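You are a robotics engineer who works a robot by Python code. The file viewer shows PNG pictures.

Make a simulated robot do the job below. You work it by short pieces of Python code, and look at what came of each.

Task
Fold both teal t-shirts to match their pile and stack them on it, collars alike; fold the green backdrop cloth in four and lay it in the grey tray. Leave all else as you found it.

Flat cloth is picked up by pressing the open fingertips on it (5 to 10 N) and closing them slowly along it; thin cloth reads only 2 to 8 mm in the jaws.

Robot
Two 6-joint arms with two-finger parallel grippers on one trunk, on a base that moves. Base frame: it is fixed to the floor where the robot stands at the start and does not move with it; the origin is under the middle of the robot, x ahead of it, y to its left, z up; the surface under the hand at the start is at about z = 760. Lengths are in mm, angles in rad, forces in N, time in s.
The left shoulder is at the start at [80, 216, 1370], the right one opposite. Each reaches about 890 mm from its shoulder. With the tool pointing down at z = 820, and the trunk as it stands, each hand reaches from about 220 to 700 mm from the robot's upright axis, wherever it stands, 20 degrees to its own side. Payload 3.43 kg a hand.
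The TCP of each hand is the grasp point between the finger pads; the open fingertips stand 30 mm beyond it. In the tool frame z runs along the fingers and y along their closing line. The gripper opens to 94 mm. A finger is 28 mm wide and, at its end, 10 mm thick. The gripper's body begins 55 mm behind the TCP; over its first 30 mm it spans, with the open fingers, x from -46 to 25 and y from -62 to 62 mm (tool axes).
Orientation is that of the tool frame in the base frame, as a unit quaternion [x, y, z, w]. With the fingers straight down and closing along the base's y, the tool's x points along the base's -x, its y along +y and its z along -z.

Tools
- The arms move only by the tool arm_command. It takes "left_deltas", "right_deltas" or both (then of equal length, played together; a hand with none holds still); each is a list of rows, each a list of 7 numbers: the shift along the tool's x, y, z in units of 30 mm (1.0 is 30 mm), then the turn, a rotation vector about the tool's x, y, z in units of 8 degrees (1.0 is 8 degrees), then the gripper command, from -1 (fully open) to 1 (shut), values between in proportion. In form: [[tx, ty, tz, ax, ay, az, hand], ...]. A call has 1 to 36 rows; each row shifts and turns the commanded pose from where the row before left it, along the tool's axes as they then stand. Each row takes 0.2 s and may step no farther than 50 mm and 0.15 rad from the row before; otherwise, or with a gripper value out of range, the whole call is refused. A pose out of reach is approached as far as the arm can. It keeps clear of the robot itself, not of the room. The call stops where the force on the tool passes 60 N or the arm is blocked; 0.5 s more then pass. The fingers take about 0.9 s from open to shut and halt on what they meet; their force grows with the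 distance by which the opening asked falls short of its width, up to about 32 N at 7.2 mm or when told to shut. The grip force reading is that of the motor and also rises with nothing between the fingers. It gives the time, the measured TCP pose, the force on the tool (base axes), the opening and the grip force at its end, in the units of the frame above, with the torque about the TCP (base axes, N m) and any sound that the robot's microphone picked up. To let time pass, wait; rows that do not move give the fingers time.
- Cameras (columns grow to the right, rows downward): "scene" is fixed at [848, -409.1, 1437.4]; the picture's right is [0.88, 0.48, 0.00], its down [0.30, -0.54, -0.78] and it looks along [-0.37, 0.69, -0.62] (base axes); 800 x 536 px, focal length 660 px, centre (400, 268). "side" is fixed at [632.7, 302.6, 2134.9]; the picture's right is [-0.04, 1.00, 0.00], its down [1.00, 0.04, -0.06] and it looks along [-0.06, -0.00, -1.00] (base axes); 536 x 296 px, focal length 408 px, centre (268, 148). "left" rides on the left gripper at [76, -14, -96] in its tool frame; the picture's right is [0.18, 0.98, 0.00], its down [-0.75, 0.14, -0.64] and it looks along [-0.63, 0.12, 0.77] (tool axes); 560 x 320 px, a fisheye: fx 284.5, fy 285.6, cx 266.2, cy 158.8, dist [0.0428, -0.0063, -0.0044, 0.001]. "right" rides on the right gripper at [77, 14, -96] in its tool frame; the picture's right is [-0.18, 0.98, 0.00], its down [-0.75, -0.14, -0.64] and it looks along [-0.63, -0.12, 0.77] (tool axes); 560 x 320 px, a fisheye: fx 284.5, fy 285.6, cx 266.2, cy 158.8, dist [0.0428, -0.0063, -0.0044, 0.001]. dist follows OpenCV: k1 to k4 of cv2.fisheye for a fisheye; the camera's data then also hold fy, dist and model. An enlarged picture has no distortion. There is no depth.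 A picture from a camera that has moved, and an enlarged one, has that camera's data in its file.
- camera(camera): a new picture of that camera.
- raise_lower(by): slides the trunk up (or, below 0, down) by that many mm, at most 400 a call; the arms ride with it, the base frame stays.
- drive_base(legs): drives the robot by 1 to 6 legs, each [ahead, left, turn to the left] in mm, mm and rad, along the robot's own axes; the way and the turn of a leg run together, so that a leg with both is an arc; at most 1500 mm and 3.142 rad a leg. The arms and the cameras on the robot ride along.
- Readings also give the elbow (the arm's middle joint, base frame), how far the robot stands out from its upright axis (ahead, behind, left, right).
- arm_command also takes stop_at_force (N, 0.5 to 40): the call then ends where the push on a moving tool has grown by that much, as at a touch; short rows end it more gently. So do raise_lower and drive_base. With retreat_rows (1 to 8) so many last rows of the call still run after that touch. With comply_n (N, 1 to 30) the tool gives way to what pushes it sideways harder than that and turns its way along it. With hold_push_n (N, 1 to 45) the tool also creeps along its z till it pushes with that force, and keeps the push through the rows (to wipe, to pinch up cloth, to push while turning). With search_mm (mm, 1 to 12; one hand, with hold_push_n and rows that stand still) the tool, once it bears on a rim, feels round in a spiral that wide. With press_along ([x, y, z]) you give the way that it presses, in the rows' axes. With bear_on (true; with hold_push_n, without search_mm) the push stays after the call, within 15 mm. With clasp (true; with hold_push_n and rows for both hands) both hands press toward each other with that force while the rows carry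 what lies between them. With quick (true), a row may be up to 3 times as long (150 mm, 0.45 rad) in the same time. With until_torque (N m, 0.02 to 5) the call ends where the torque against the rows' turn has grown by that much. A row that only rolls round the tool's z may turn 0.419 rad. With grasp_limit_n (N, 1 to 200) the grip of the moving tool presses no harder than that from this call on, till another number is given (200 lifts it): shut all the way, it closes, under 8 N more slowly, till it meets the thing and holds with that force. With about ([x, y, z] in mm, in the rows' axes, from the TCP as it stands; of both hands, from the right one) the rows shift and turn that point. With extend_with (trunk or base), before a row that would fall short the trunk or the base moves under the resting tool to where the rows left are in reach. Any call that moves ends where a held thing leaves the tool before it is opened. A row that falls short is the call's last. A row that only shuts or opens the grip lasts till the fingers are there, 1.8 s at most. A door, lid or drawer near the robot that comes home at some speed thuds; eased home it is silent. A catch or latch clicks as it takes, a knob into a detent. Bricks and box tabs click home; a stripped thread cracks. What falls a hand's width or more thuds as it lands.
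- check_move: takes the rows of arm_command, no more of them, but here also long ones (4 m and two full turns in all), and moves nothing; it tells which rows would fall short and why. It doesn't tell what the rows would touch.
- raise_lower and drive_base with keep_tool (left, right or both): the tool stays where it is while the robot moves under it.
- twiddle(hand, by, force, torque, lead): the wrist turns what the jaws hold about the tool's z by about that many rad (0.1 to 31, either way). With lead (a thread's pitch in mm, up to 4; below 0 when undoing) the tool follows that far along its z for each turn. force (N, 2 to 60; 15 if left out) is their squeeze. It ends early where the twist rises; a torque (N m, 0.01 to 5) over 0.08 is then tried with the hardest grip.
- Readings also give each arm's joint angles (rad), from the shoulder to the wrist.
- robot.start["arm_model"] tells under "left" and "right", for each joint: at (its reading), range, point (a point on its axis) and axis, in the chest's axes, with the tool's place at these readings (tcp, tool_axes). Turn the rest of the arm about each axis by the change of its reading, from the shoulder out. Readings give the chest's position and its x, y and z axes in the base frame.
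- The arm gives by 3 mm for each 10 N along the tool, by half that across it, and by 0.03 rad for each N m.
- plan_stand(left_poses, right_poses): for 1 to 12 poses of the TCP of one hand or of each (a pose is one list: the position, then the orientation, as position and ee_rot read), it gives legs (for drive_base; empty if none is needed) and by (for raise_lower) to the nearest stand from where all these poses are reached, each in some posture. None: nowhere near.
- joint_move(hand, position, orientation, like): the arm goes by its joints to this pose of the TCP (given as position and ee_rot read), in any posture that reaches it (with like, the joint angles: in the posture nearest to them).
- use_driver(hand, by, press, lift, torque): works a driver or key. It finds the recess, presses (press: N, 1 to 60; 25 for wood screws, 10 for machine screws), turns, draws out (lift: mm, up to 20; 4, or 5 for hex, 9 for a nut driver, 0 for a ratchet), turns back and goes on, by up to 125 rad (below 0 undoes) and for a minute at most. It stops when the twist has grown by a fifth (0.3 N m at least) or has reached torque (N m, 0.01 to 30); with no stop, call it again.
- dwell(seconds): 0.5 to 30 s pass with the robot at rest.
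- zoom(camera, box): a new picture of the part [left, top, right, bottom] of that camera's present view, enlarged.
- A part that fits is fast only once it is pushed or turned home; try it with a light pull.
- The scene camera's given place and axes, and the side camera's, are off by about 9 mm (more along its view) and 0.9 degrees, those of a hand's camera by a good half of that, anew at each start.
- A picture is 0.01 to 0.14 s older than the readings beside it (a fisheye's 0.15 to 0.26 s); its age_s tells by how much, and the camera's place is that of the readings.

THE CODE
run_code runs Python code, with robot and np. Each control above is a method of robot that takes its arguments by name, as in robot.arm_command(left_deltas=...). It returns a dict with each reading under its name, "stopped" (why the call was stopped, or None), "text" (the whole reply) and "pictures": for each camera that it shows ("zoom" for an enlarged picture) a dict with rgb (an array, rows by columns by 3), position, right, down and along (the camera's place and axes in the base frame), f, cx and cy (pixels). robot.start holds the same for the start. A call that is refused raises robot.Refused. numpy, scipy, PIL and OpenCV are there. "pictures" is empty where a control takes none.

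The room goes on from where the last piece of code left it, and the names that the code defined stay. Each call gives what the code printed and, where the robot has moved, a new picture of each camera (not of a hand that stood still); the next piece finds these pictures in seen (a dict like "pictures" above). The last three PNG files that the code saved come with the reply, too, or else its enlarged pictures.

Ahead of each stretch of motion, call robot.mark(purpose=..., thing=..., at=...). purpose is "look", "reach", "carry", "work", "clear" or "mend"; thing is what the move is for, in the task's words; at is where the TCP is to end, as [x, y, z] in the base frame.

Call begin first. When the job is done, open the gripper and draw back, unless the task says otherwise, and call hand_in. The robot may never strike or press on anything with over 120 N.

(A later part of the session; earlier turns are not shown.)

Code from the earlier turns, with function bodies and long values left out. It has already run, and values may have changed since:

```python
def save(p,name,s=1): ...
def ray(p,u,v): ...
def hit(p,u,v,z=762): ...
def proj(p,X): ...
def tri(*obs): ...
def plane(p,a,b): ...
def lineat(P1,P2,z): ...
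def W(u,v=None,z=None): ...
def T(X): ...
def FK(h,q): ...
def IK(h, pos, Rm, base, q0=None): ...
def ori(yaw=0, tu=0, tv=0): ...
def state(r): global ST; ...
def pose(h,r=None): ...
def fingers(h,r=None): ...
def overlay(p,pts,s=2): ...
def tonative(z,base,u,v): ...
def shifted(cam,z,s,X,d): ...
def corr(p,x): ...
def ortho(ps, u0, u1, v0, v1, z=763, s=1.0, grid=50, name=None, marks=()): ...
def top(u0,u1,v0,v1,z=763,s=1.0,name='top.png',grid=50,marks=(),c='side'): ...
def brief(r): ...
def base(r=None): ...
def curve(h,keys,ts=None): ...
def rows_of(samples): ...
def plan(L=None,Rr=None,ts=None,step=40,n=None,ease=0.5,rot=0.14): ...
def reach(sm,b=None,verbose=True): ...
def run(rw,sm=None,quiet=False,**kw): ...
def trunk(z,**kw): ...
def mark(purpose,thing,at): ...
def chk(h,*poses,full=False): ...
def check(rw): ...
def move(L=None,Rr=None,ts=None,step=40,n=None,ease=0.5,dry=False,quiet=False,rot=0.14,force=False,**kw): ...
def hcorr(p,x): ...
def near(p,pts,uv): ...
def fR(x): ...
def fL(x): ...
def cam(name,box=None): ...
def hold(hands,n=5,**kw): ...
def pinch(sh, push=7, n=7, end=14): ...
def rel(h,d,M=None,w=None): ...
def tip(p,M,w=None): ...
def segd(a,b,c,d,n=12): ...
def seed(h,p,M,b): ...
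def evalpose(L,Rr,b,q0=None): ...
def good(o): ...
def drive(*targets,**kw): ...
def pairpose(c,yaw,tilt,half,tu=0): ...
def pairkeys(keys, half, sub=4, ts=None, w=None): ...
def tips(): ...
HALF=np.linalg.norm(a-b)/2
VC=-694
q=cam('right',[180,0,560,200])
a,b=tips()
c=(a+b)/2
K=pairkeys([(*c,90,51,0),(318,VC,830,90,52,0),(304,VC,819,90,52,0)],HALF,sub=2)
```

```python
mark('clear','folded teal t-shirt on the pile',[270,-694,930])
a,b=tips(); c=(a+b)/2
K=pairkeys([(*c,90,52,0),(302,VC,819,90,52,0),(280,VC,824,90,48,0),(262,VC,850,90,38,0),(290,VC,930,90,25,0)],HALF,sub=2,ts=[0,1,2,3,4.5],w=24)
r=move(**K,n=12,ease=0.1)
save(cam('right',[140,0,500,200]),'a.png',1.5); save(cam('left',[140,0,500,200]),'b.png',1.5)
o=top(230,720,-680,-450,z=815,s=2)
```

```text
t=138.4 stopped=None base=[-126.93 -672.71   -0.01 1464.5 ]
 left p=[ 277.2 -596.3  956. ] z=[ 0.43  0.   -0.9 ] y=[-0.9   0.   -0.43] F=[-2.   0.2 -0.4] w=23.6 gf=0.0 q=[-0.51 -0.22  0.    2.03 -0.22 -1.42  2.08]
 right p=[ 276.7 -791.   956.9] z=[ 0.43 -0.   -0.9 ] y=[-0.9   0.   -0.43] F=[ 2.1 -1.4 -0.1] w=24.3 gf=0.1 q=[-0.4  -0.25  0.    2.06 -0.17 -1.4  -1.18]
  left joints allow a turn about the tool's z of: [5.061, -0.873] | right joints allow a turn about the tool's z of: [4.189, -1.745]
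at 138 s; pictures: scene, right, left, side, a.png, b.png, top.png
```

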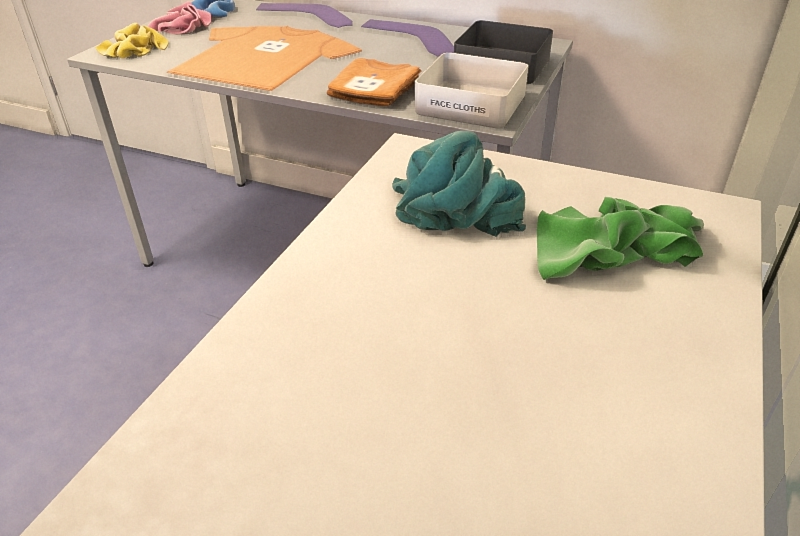

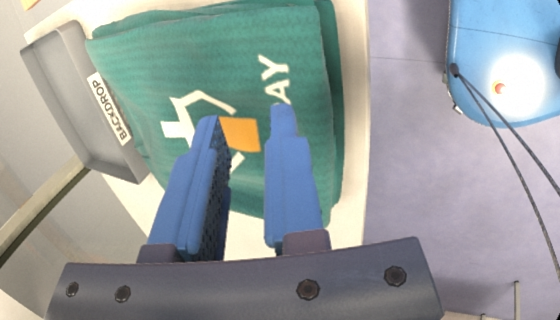

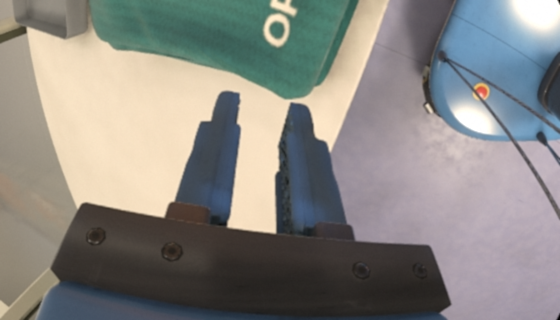

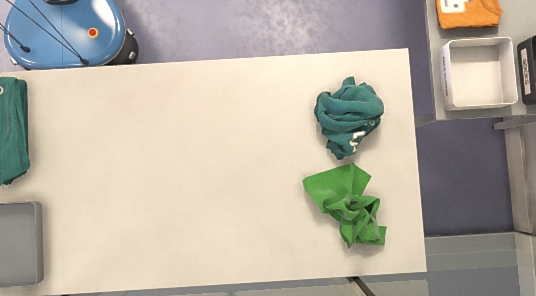

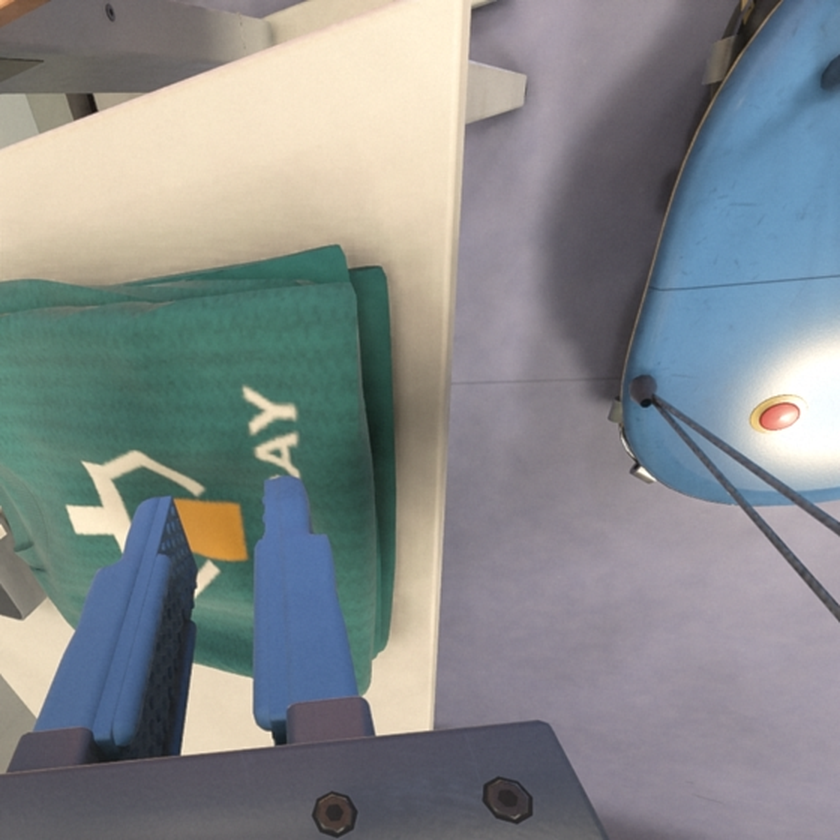

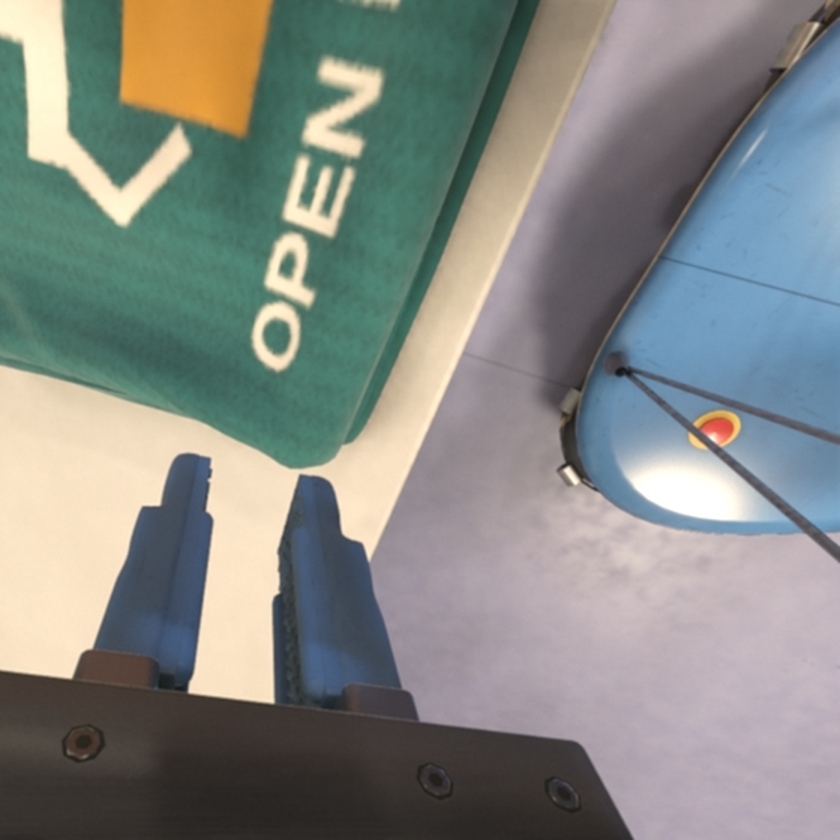

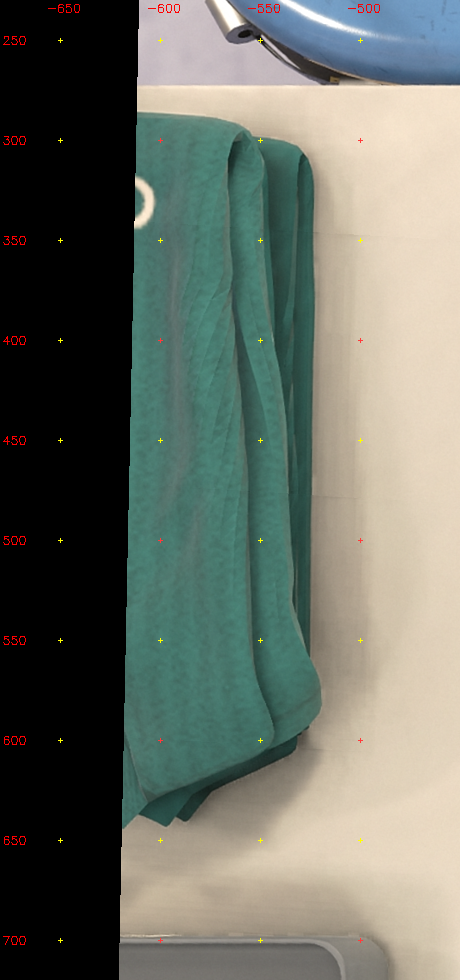

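```python
ortho([cam('right'),cam('right',[60,0,300,240]),cam('right',[200,0,400,240])],230,720,-900,-480,z=825,s=1.6,name='a.png')
o=top(320,660,380,690,z=800,s=3.2,name='b.png')
save(cam('scene',[380,120,540,245]),'c.png',1.6)
```

```text
at 138 s; pictures: a.png, b.png, c.png
```

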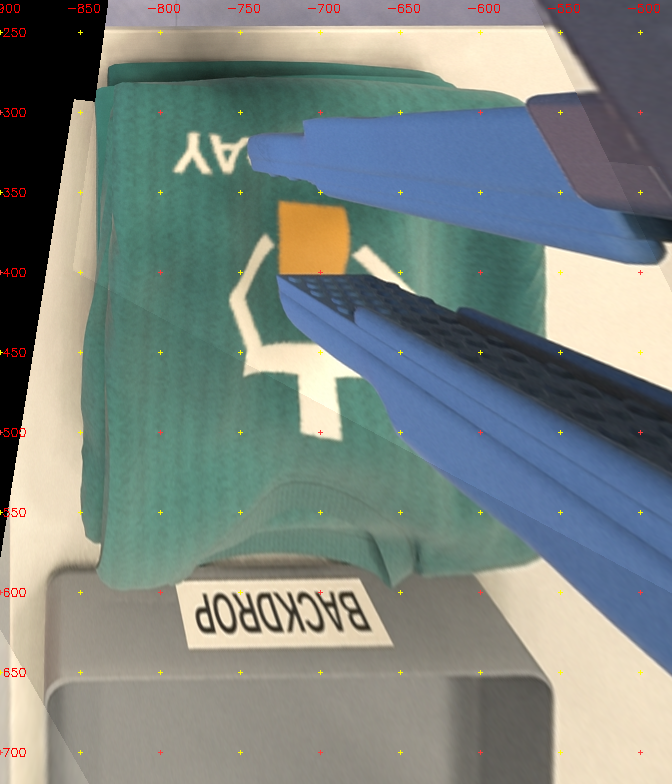

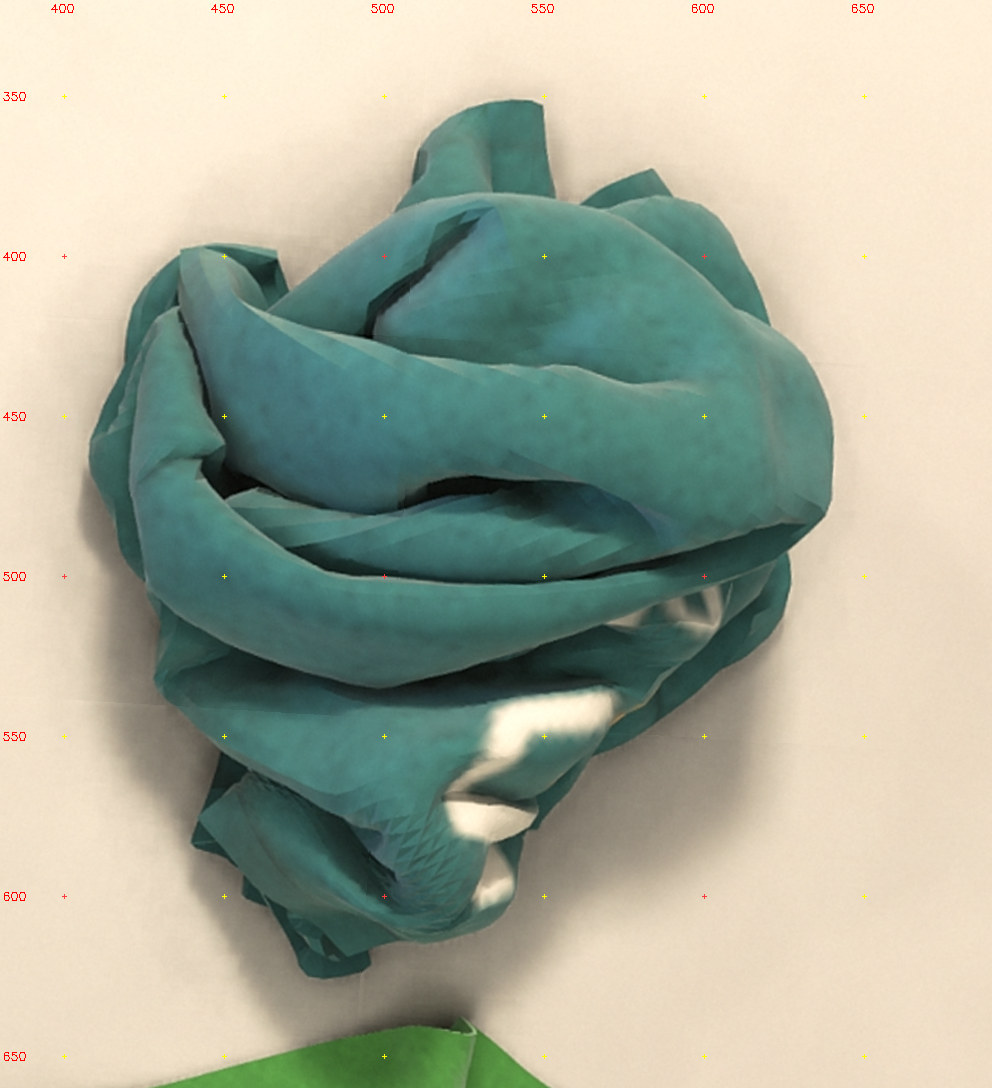

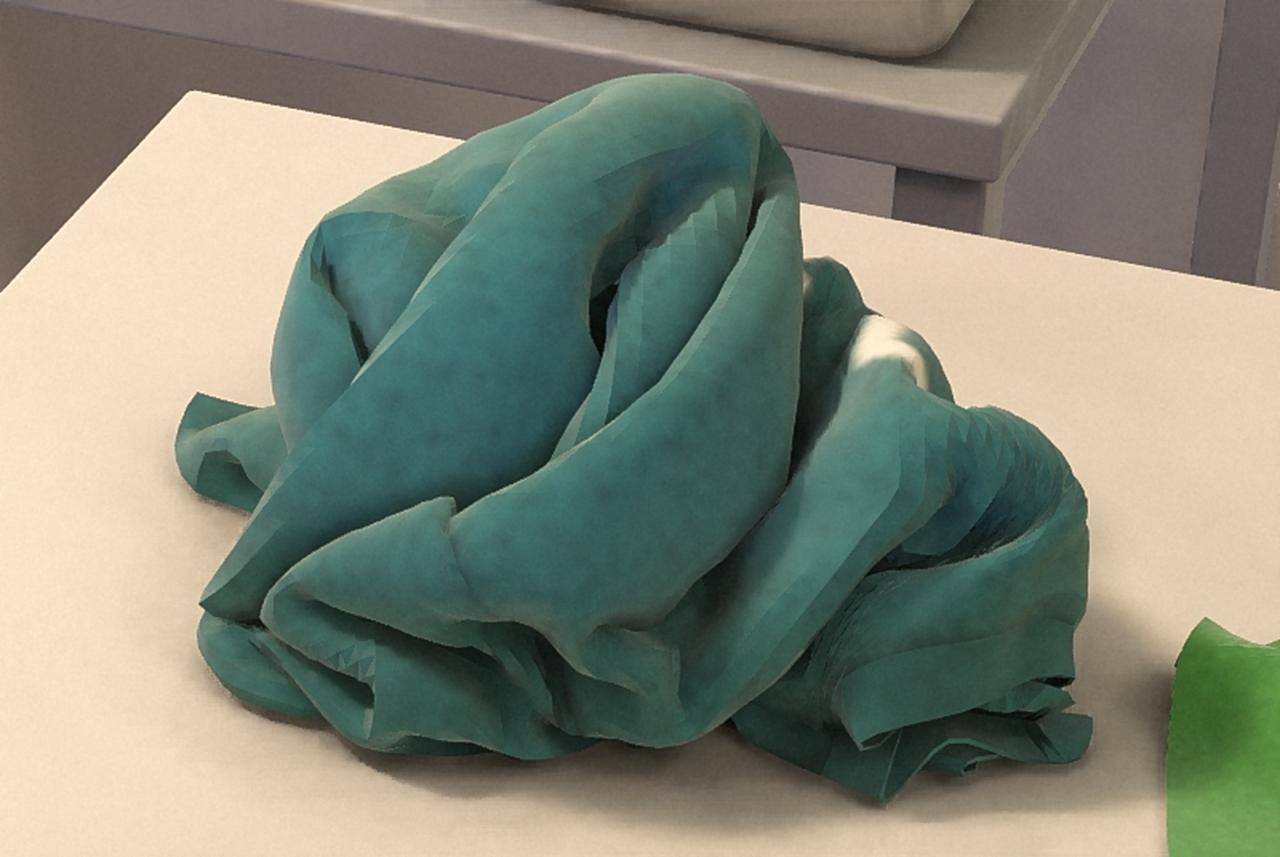

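```python
save(cam('scene',[465,165,535,240]),'c.png',1.6)
save(cam('side',[315,125,375,165]),'b.png',2)
save(cam('scene',[385,165,475,240]),'a.png',1.6)
```

```text
at 138 s; pictures: c.png, b.png, a.png
```

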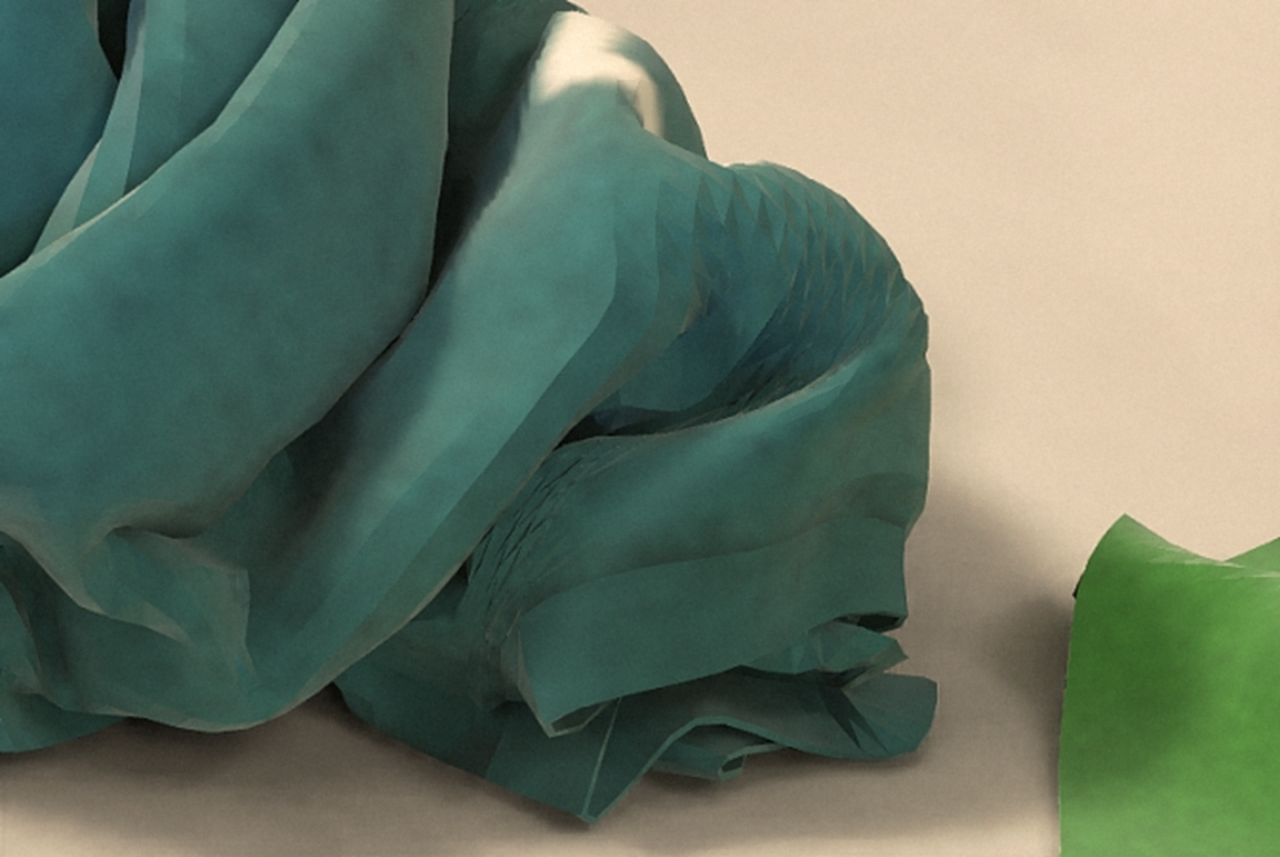

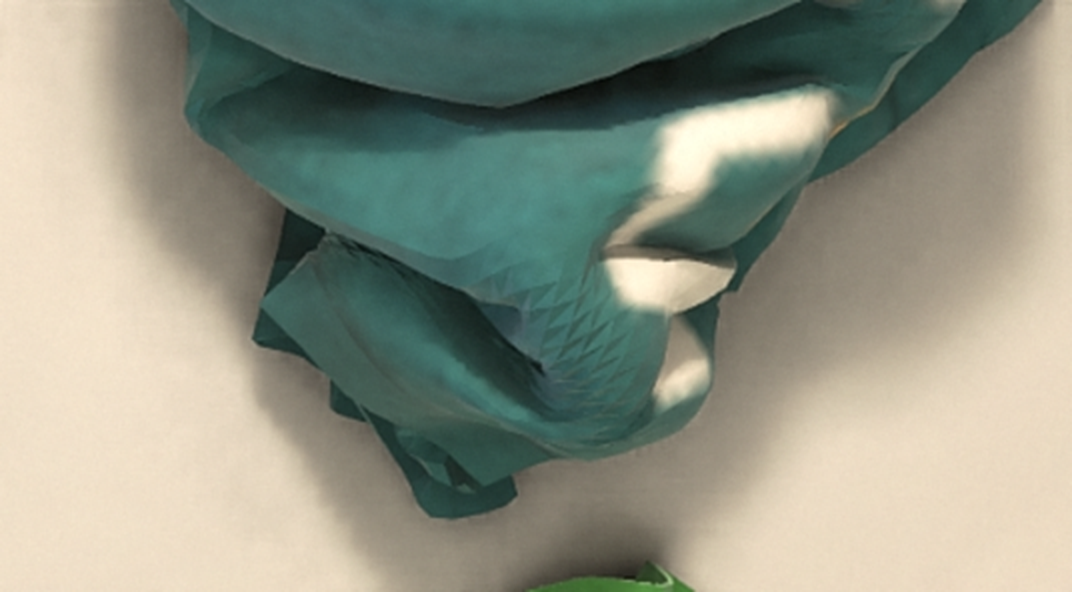

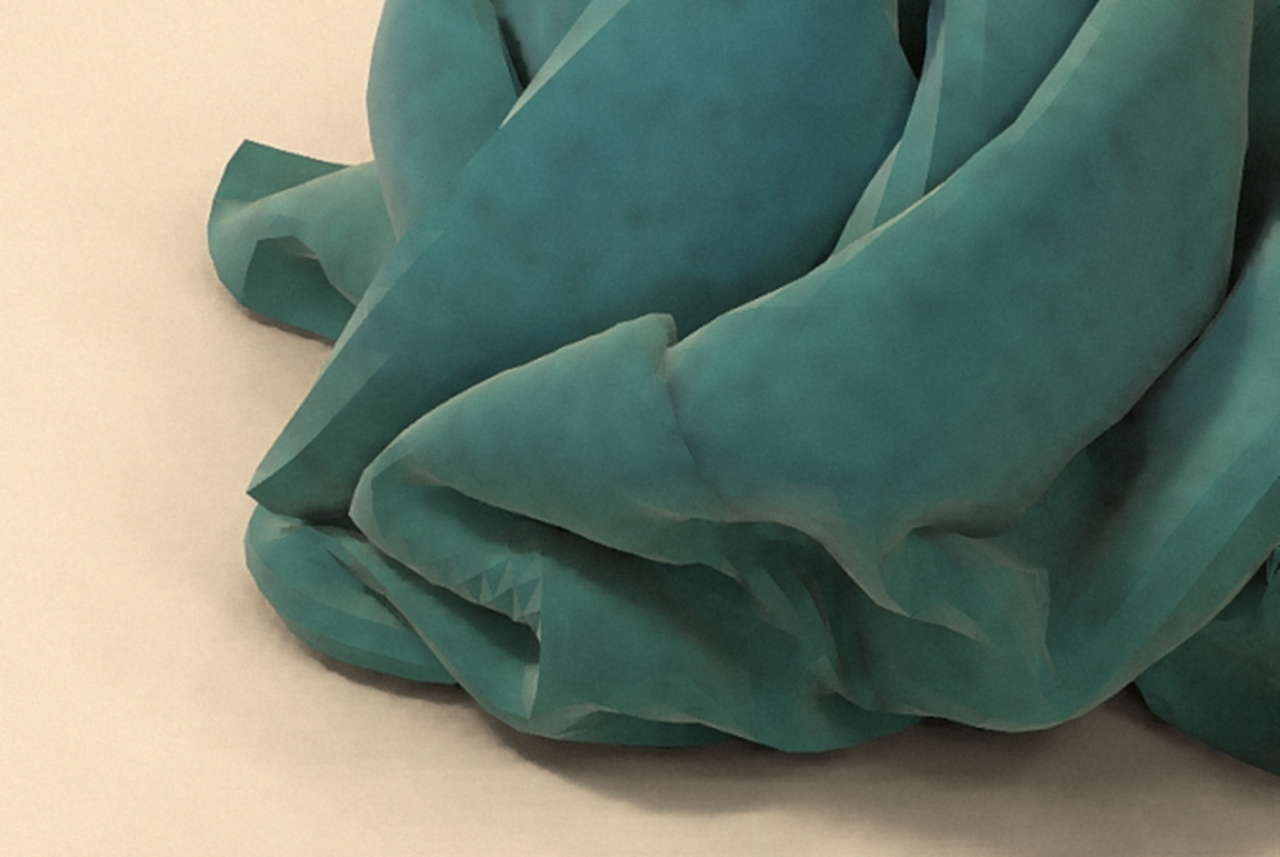

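```python
qs=cam('scene',[465,165,535,240]); qt=cam('side',[315,125,375,165])
for nm,a,b in(('bandL',(552,735),(262,305)),('bandR',(905,620),(515,478)),('point',(590,822),(253,340)),('low',(935,690),(515,497)),('foldL',(555,450),(325,232)),('top',(925,330),(590,455))):
    X,e=tri((qs,a[0]/1.6,a[1]/1.6),(qt,b[0]/2,b[1]/2)); print(nm,T(X),e)
mark('reach','crumpled teal t-shirt, collar',[590,470,800])
drive((55,230,0))
```

```text
bandL [574.64 445.87 775.84] [0.3, 0.3]
bandR [616.43 500.41 773.66] [0.3, 0.3]
point [581.84 445.4  761.78] [0.5, 0.5]
low [621.24 502.82 760.2 ] [0.6, 0.6]
foldL [565.3  454.77 820.4 ] [3.6, 3.6]
top [612.99 507.84 821.72] [1.0, 1.0]
t=143.6 stopped=None base=[  47.53  222.82    0.01 1464.5 ]
 left p=[450.3 306.3 957. ] z=[ 0.43  0.01 -0.9 ] y=[-0.9  -0.01 -0.43] F=[-1.3  0.6  0.6] w=23.6 gf=0.0 q=[-0.51 -0.22  0.    2.03 -0.22 -1.43  2.08]
 right p=[452.8 111.2 957.4] z=[ 0.42  0.   -0.91] y=[-0.91 -0.01 -0.42] F=[ 3.1 -3.6  1. ] w=24.3 gf=0.2 q=[-0.4  -0.25  0.    2.06 -0.17 -1.41 -1.18]
at 144 s; pictures: scene, right, left, side, 350_zoom.png, 351_zoom.png
```

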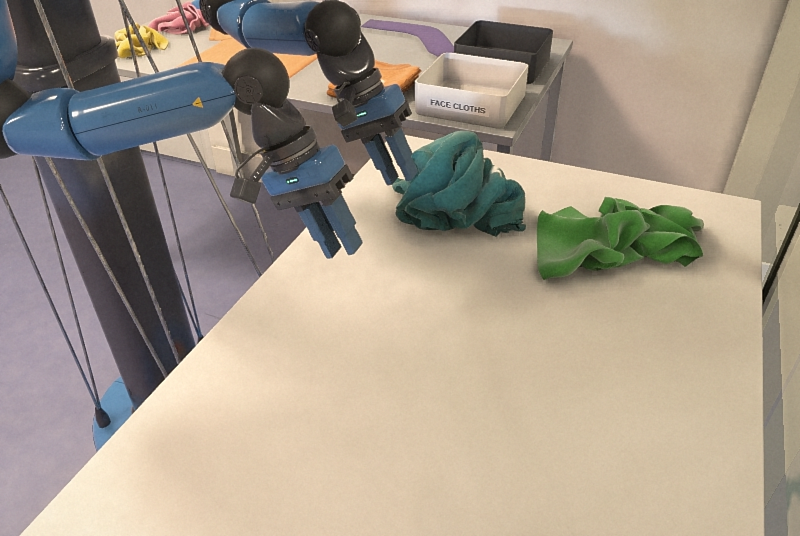

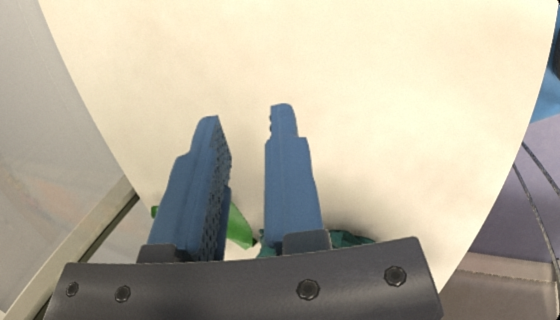

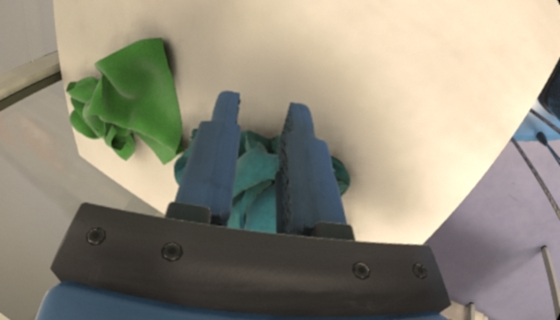

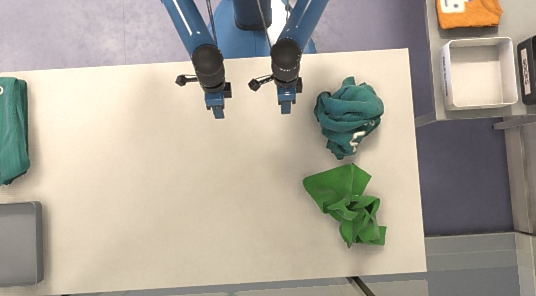

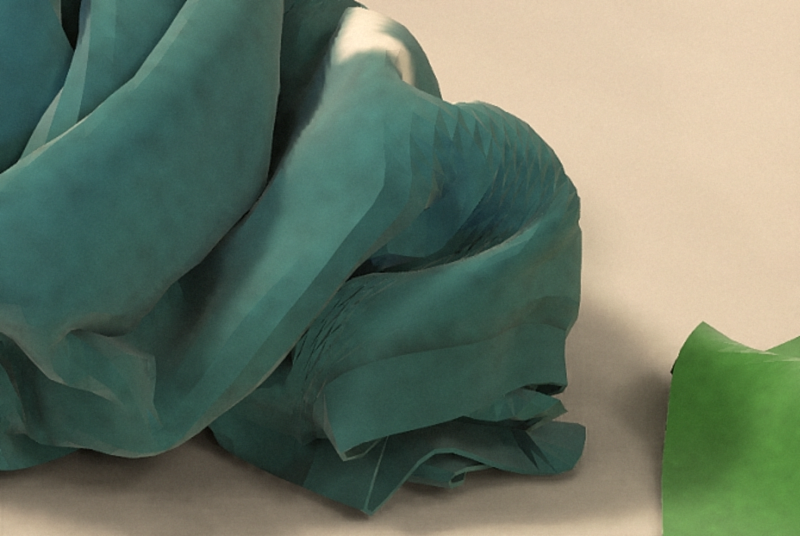

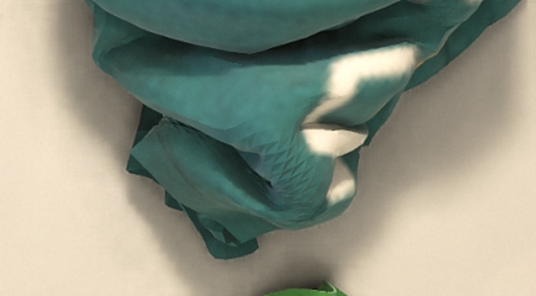

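```python
Mc=ori(50,0,0)
r=move(L=[tip((545,420,900),ori(65,10),52),tip((589,474,850),Mc,52),tip((589,474,783),Mc,52)],Rr=[tip((450,40,950),ori(60,30),50),tip((440,-20,990),ori(30,40),50),tip((430,-50,1020),ori(10,48),50)],ts=[2,3.3,5],n=14)
save(cam('scene',[420,130,580,250]),'a.png',1.3)
```

```text
check: 14 right hand would fall short: row 11, 12, 13, 14 (row 11: the arm would meet the robot's body; short by 7.0 mm and 0.052 rad; no clear posture reaches the last pose from here; it does with the base -100.0 mm ahead and 0.0 to the left; it does with the tool turned by [-0.175, -0.07, -0.192] rad about the base axes; with extend_with the robot looks for a place from which the rows are in reach)
 reach left n 14 err 0 elbow zmin 1101 q [ 0.07  0.38  0.    0.9   0.   -1.29  0.8 ]
 reach right n 14 err 0 elbow zmin 1105 q [ 0.44 -0.62  0.    2.4   0.37 -1.02 -0.67]
Traceback (most recent call last):
  File "code59", line 2, in <module>
    r=move(L=[tip((545,420,900),ori(65,10),52),tip((589,474,850),Mc,52),tip((589,474,783),Mc,52)],Rr=[tip((450,40,950),ori(60,30),50),tip((440,-20,990),ori(30,40),50),tip((430,-50,1020),ori(10,48),50)],ts=[2,3.3,5],n=14)
  File "code12", line 17, in move
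    if not ok and not force: raise Exception('not in reach')
                             ^^^^^^^^^^^^^^^^^^^^^^^^^^^^^^^
Exception: not in reach
at 144 s; pictures: scene, side
```

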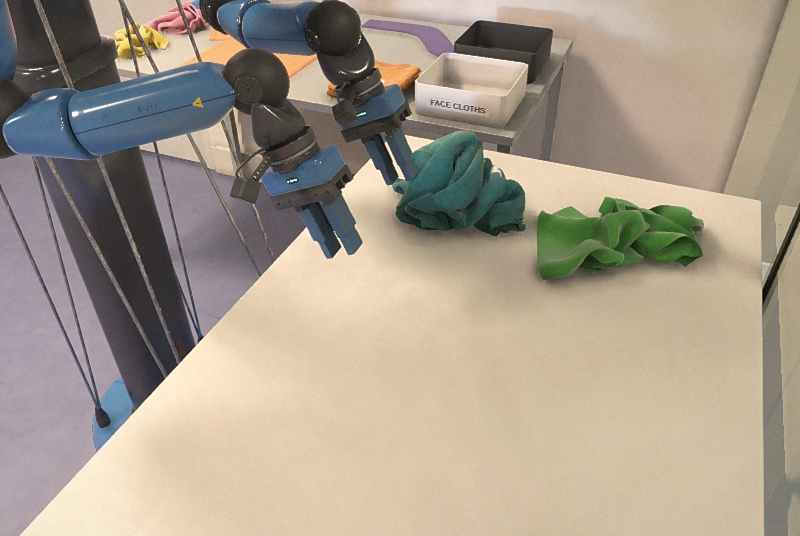

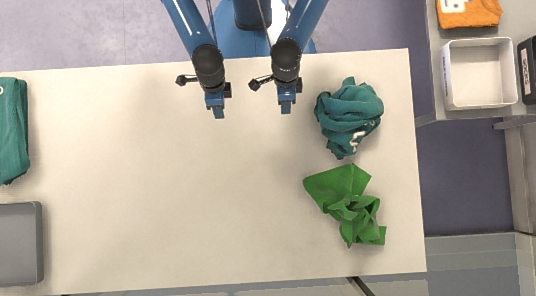

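```python
r=move(L=[tip((545,420,905),ori(65,10),52),tip((589,474,855),Mc,52),tip((589,474,783),Mc,52)],ts=[2,3.3,5],n=13)
save(cam('scene',[420,130,580,250]),'a.png',1.3)
```

```text
t=146.5 stopped=None base=[  47.57  223.22    0.01 1464.6 ]
 left p=[589.5 475.1 813.6] z=[-0. -0. -1.] y=[-0.77  0.64  0.  ] F=[ 0.4 -0.3  2.3] w=52.4 gf=0.4 q=[ 0.07  0.4   0.    0.87  0.   -1.28  0.79]
 right p=[452.9 112.5 957.5] z=[ 0.42  0.   -0.91] y=[-0.91 -0.01 -0.42] F=[ 3.  -3.6  0.6] w=24.3 gf=0.0 q=[-0.4  -0.25  0.    2.06 -0.17 -1.41 -1.18]
  left joints allow a turn about the tool's z of: [3.665, -2.094]
at 147 s; pictures: scene, left, side, a.png
```

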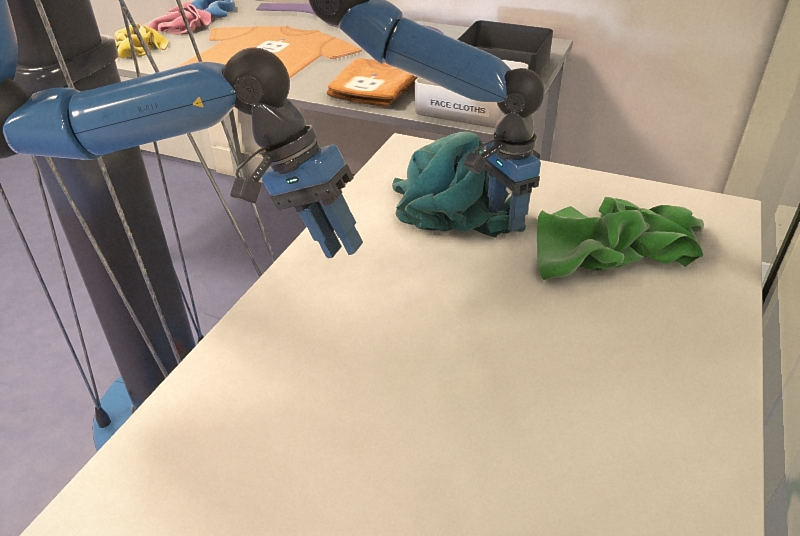

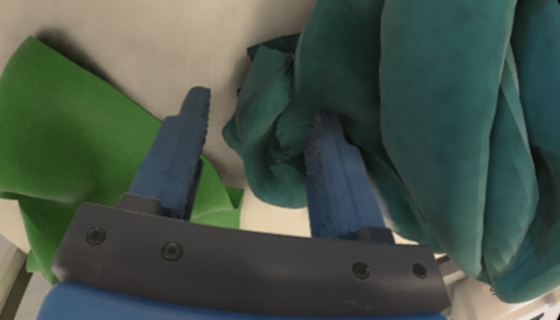

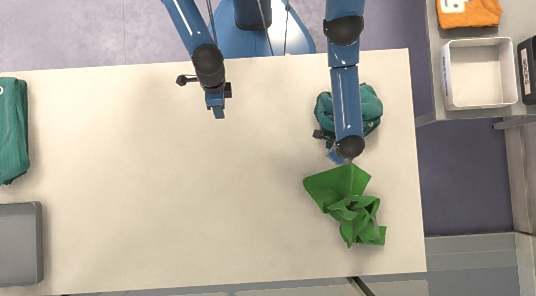

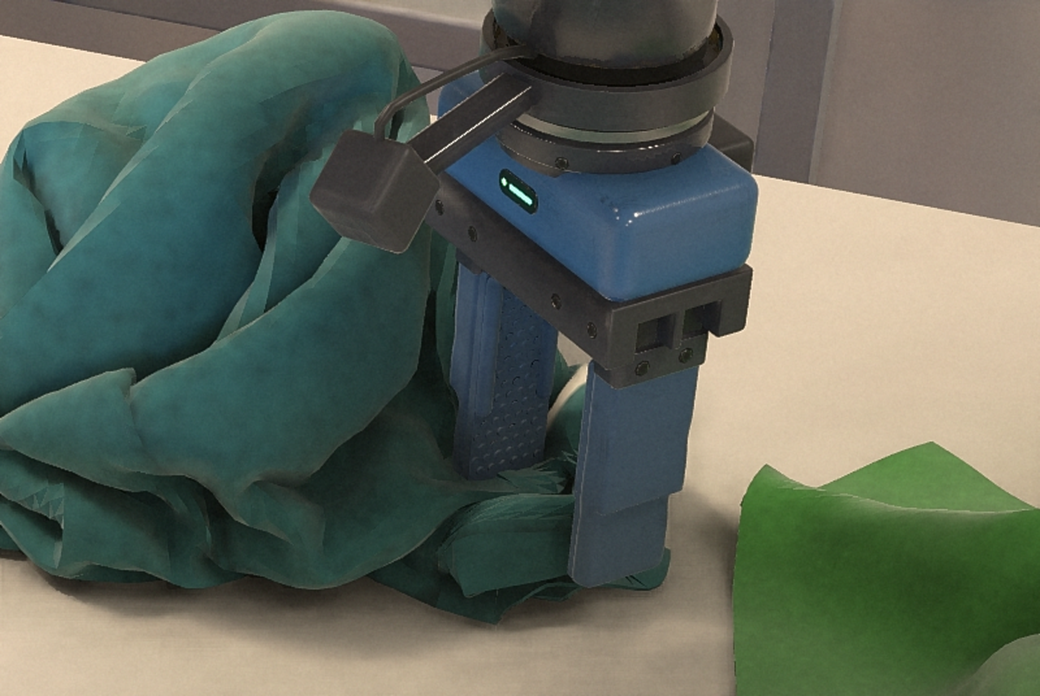

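```python
Mc2=ori(50,-8.5,7)
r=move(L=[tip((589,474,776),Mc2,52)],n=3,ease=0,quiet=True)
mark('work','crumpled teal t-shirt: lift it by the collar',[620,330,1500])
r=pinch({'left':(-0.4,0.33,0.03)},push=None,n=5,end=22)
save(cam('scene',[420,130,580,250]),'a.png',1.3)
```

```text
t=150.9 stopped=None base=[  47.66  223.11    0.01 1464.5 ]
 left p=[584.5 477.4 807.8] z=[-0.15  0.12 -0.98] y=[-0.75  0.63  0.19] F=[-1.3 -0.5  7.1] w=9.1 gf=31.8 q=[ 0.02  0.55  0.    0.59 -0.13 -1.29  0.89]
 right p=[452.9 112.2 957.4] z=[ 0.42  0.   -0.91] y=[-0.91 -0.01 -0.42] F=[ 3.3 -2.7  0.7] w=24.3 gf=0.1 q=[-0.4  -0.25  0.    2.06 -0.17 -1.41 -1.18]
  left joints allow a turn about the tool's z of: [3.84, -2.094]
at 152 s; pictures: scene, left, side, a.png
```

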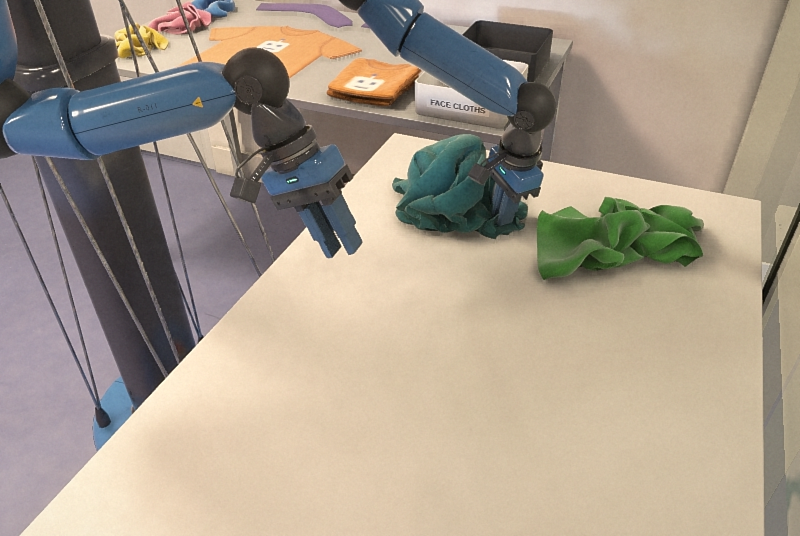

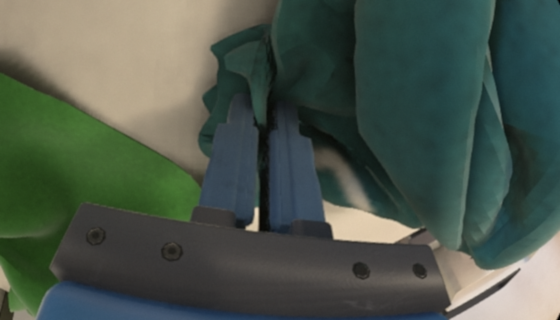

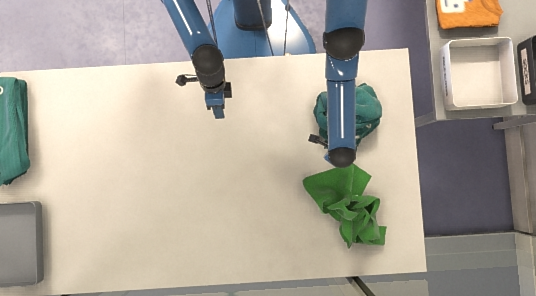

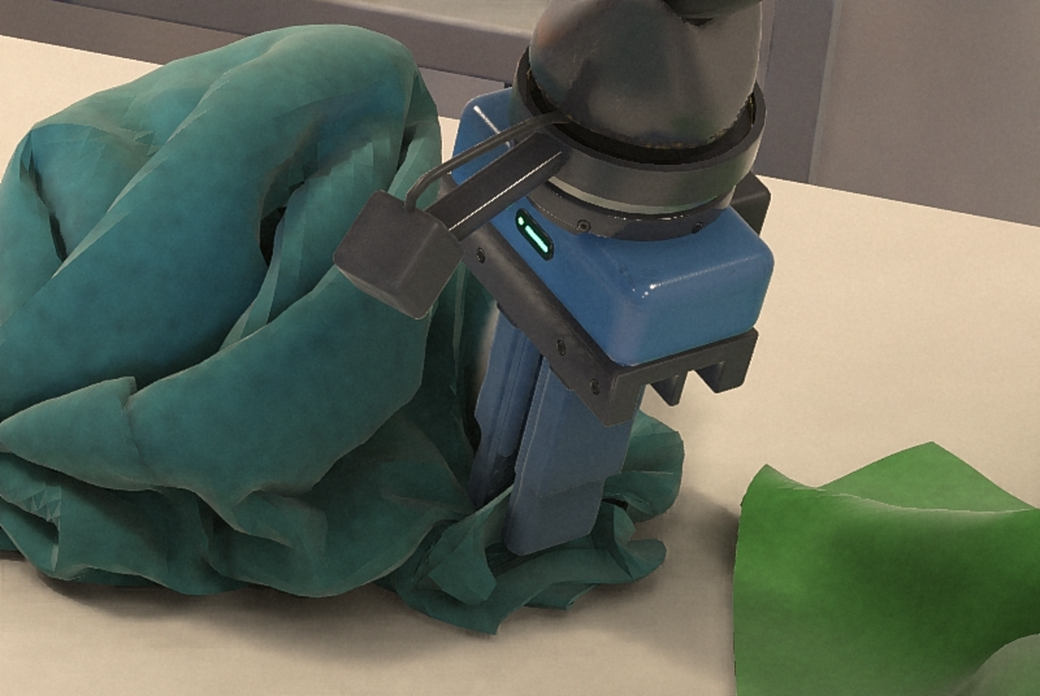

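```python
r=move(L=[tip((575,465,880),ori(55,3,2)),tip((580,430,1080),ori(70,40)),tip((610,350,1320),ori(85,72)),tip((635,280,1540),ori(90,88))],ts=[1,2.5,4,5.5],step=42)
```

```text
t=163.1 stopped=None base=[  47.56  223.12    0.01 1464.5 ]
 left p=[ 600.9  281.  1538.8] z=[ 1.   -0.   -0.03] y=[-0.03 -0.   -1.  ] F=[-2.  -1.6 -1.4] w=6.7 gf=23.8 q=[-0.53  0.76  0.    2.38 -0.52 -1.59  1.58]
 right p=[453.5 112.4 957.2] z=[ 0.42  0.   -0.91] y=[-0.91 -0.01 -0.42] F=[ 2.5 -3.3 -0.4] w=24.3 gf=0.0 q=[-0.4  -0.25  0.    2.06 -0.17 -1.41 -1.18]
  left joints allow a turn about the tool's z of: [4.538, -1.396]
at 163 s; pictures: scene, left, side
```

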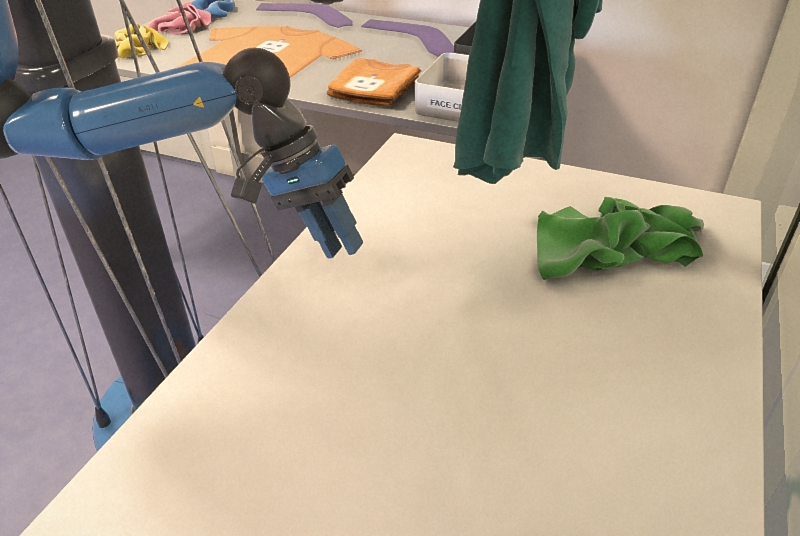

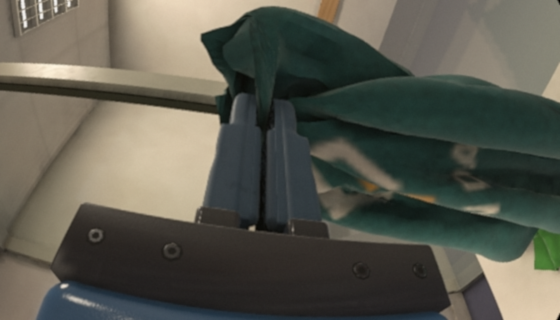

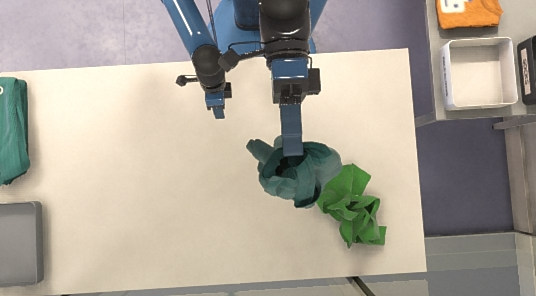

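```python
save(cam('side',[230,120,360,220]),'a.png',2); save(cam('left',[170,0,450,280]),'b.png',2); save(cam('scene',[400,0,650,200]),'c.png',1.2)
```

```text
at 165 s; pictures: a.png, b.png, c.png
```

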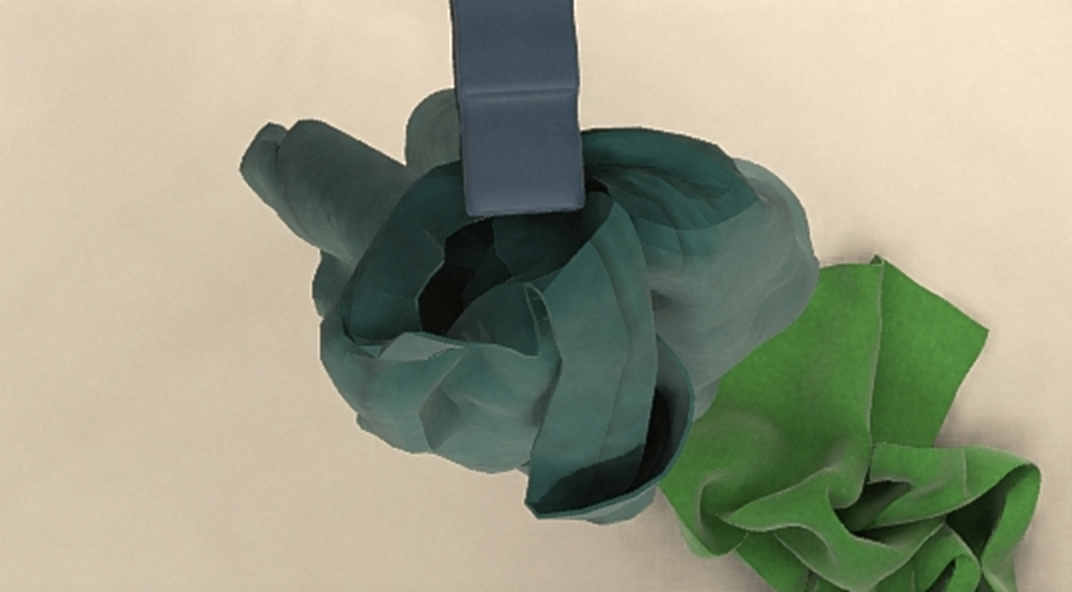

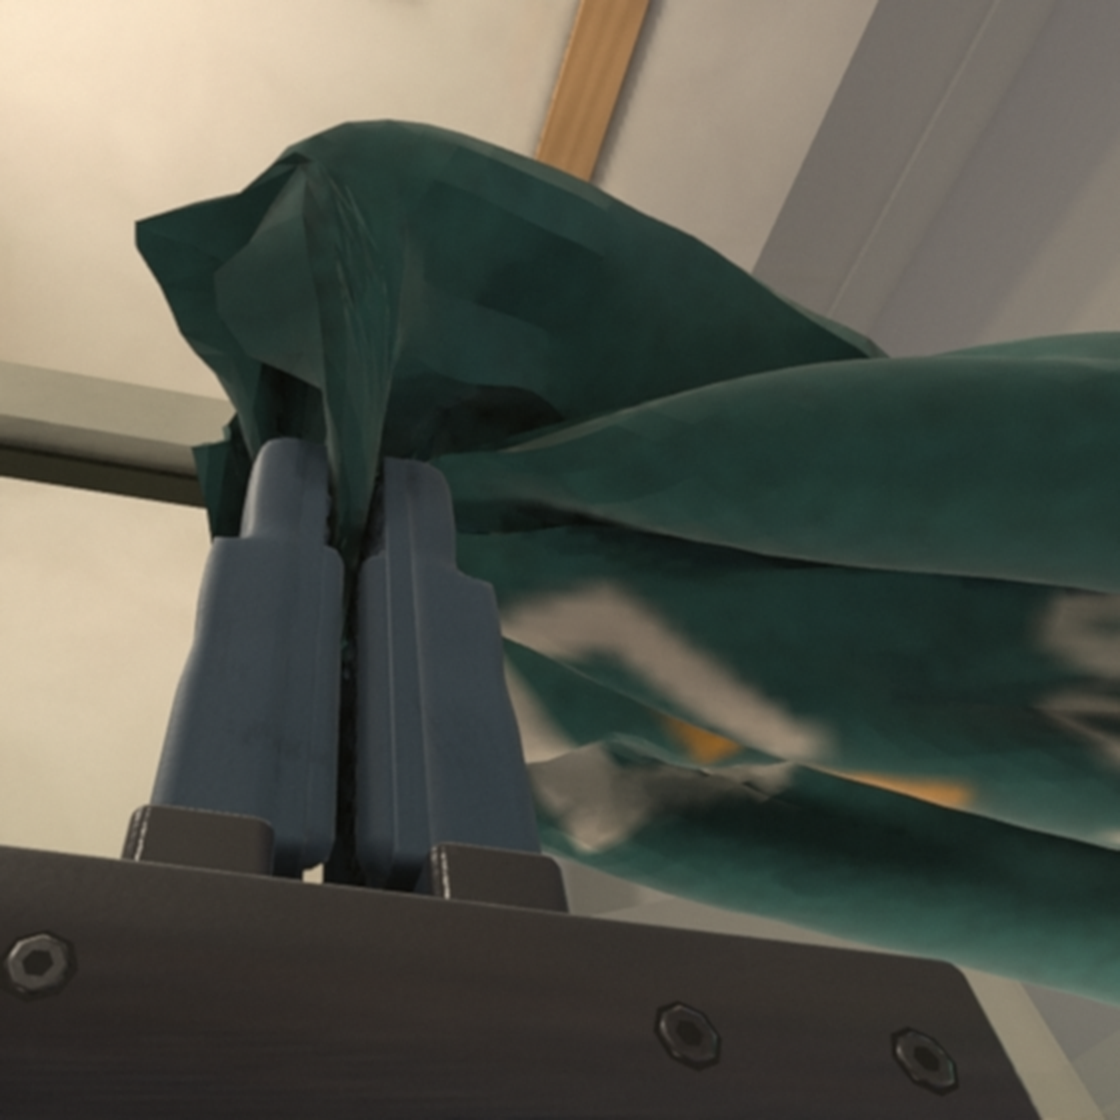

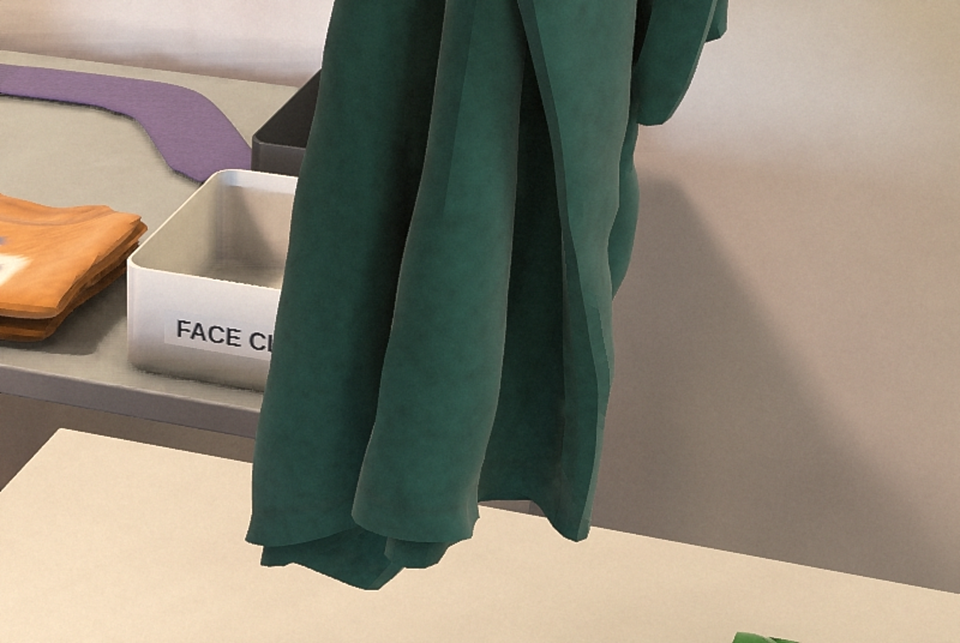

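```python
mark('reach','crumpled teal t-shirt, a shoulder',[640,230,1100])
r=move(L=[tip((640,275,1265),ori(90,68))],step=36)
save(cam('scene',[400,0,700,270]),'c.png',1.6); save(cam('side',[230,120,360,220]),'a.png',2)
```

```text
t=167.7 stopped=None base=[  47.56  223.12    0.01 1464.5 ]
 left p=[ 612.1  274.8 1277. ] z=[ 0.93 -0.   -0.37] y=[-0.37 -0.   -0.93] F=[-2.  -0.1 -0.6] w=6.5 gf=23.4 q=[-0.51  0.24  0.    2.26 -0.47 -1.38  1.87]
 right p=[453.4 112.6 957.3] z=[ 0.42  0.   -0.91] y=[-0.91 -0.01 -0.42] F=[ 2.5 -3.2 -0.4] w=24.3 gf=0.1 q=[-0.4  -0.25  0.    2.06 -0.17 -1.41 -1.18]
  left joints allow a turn about the tool's z of: [4.712, -1.047]
at 168 s; pictures: scene, left, side, c.png, a.png
```

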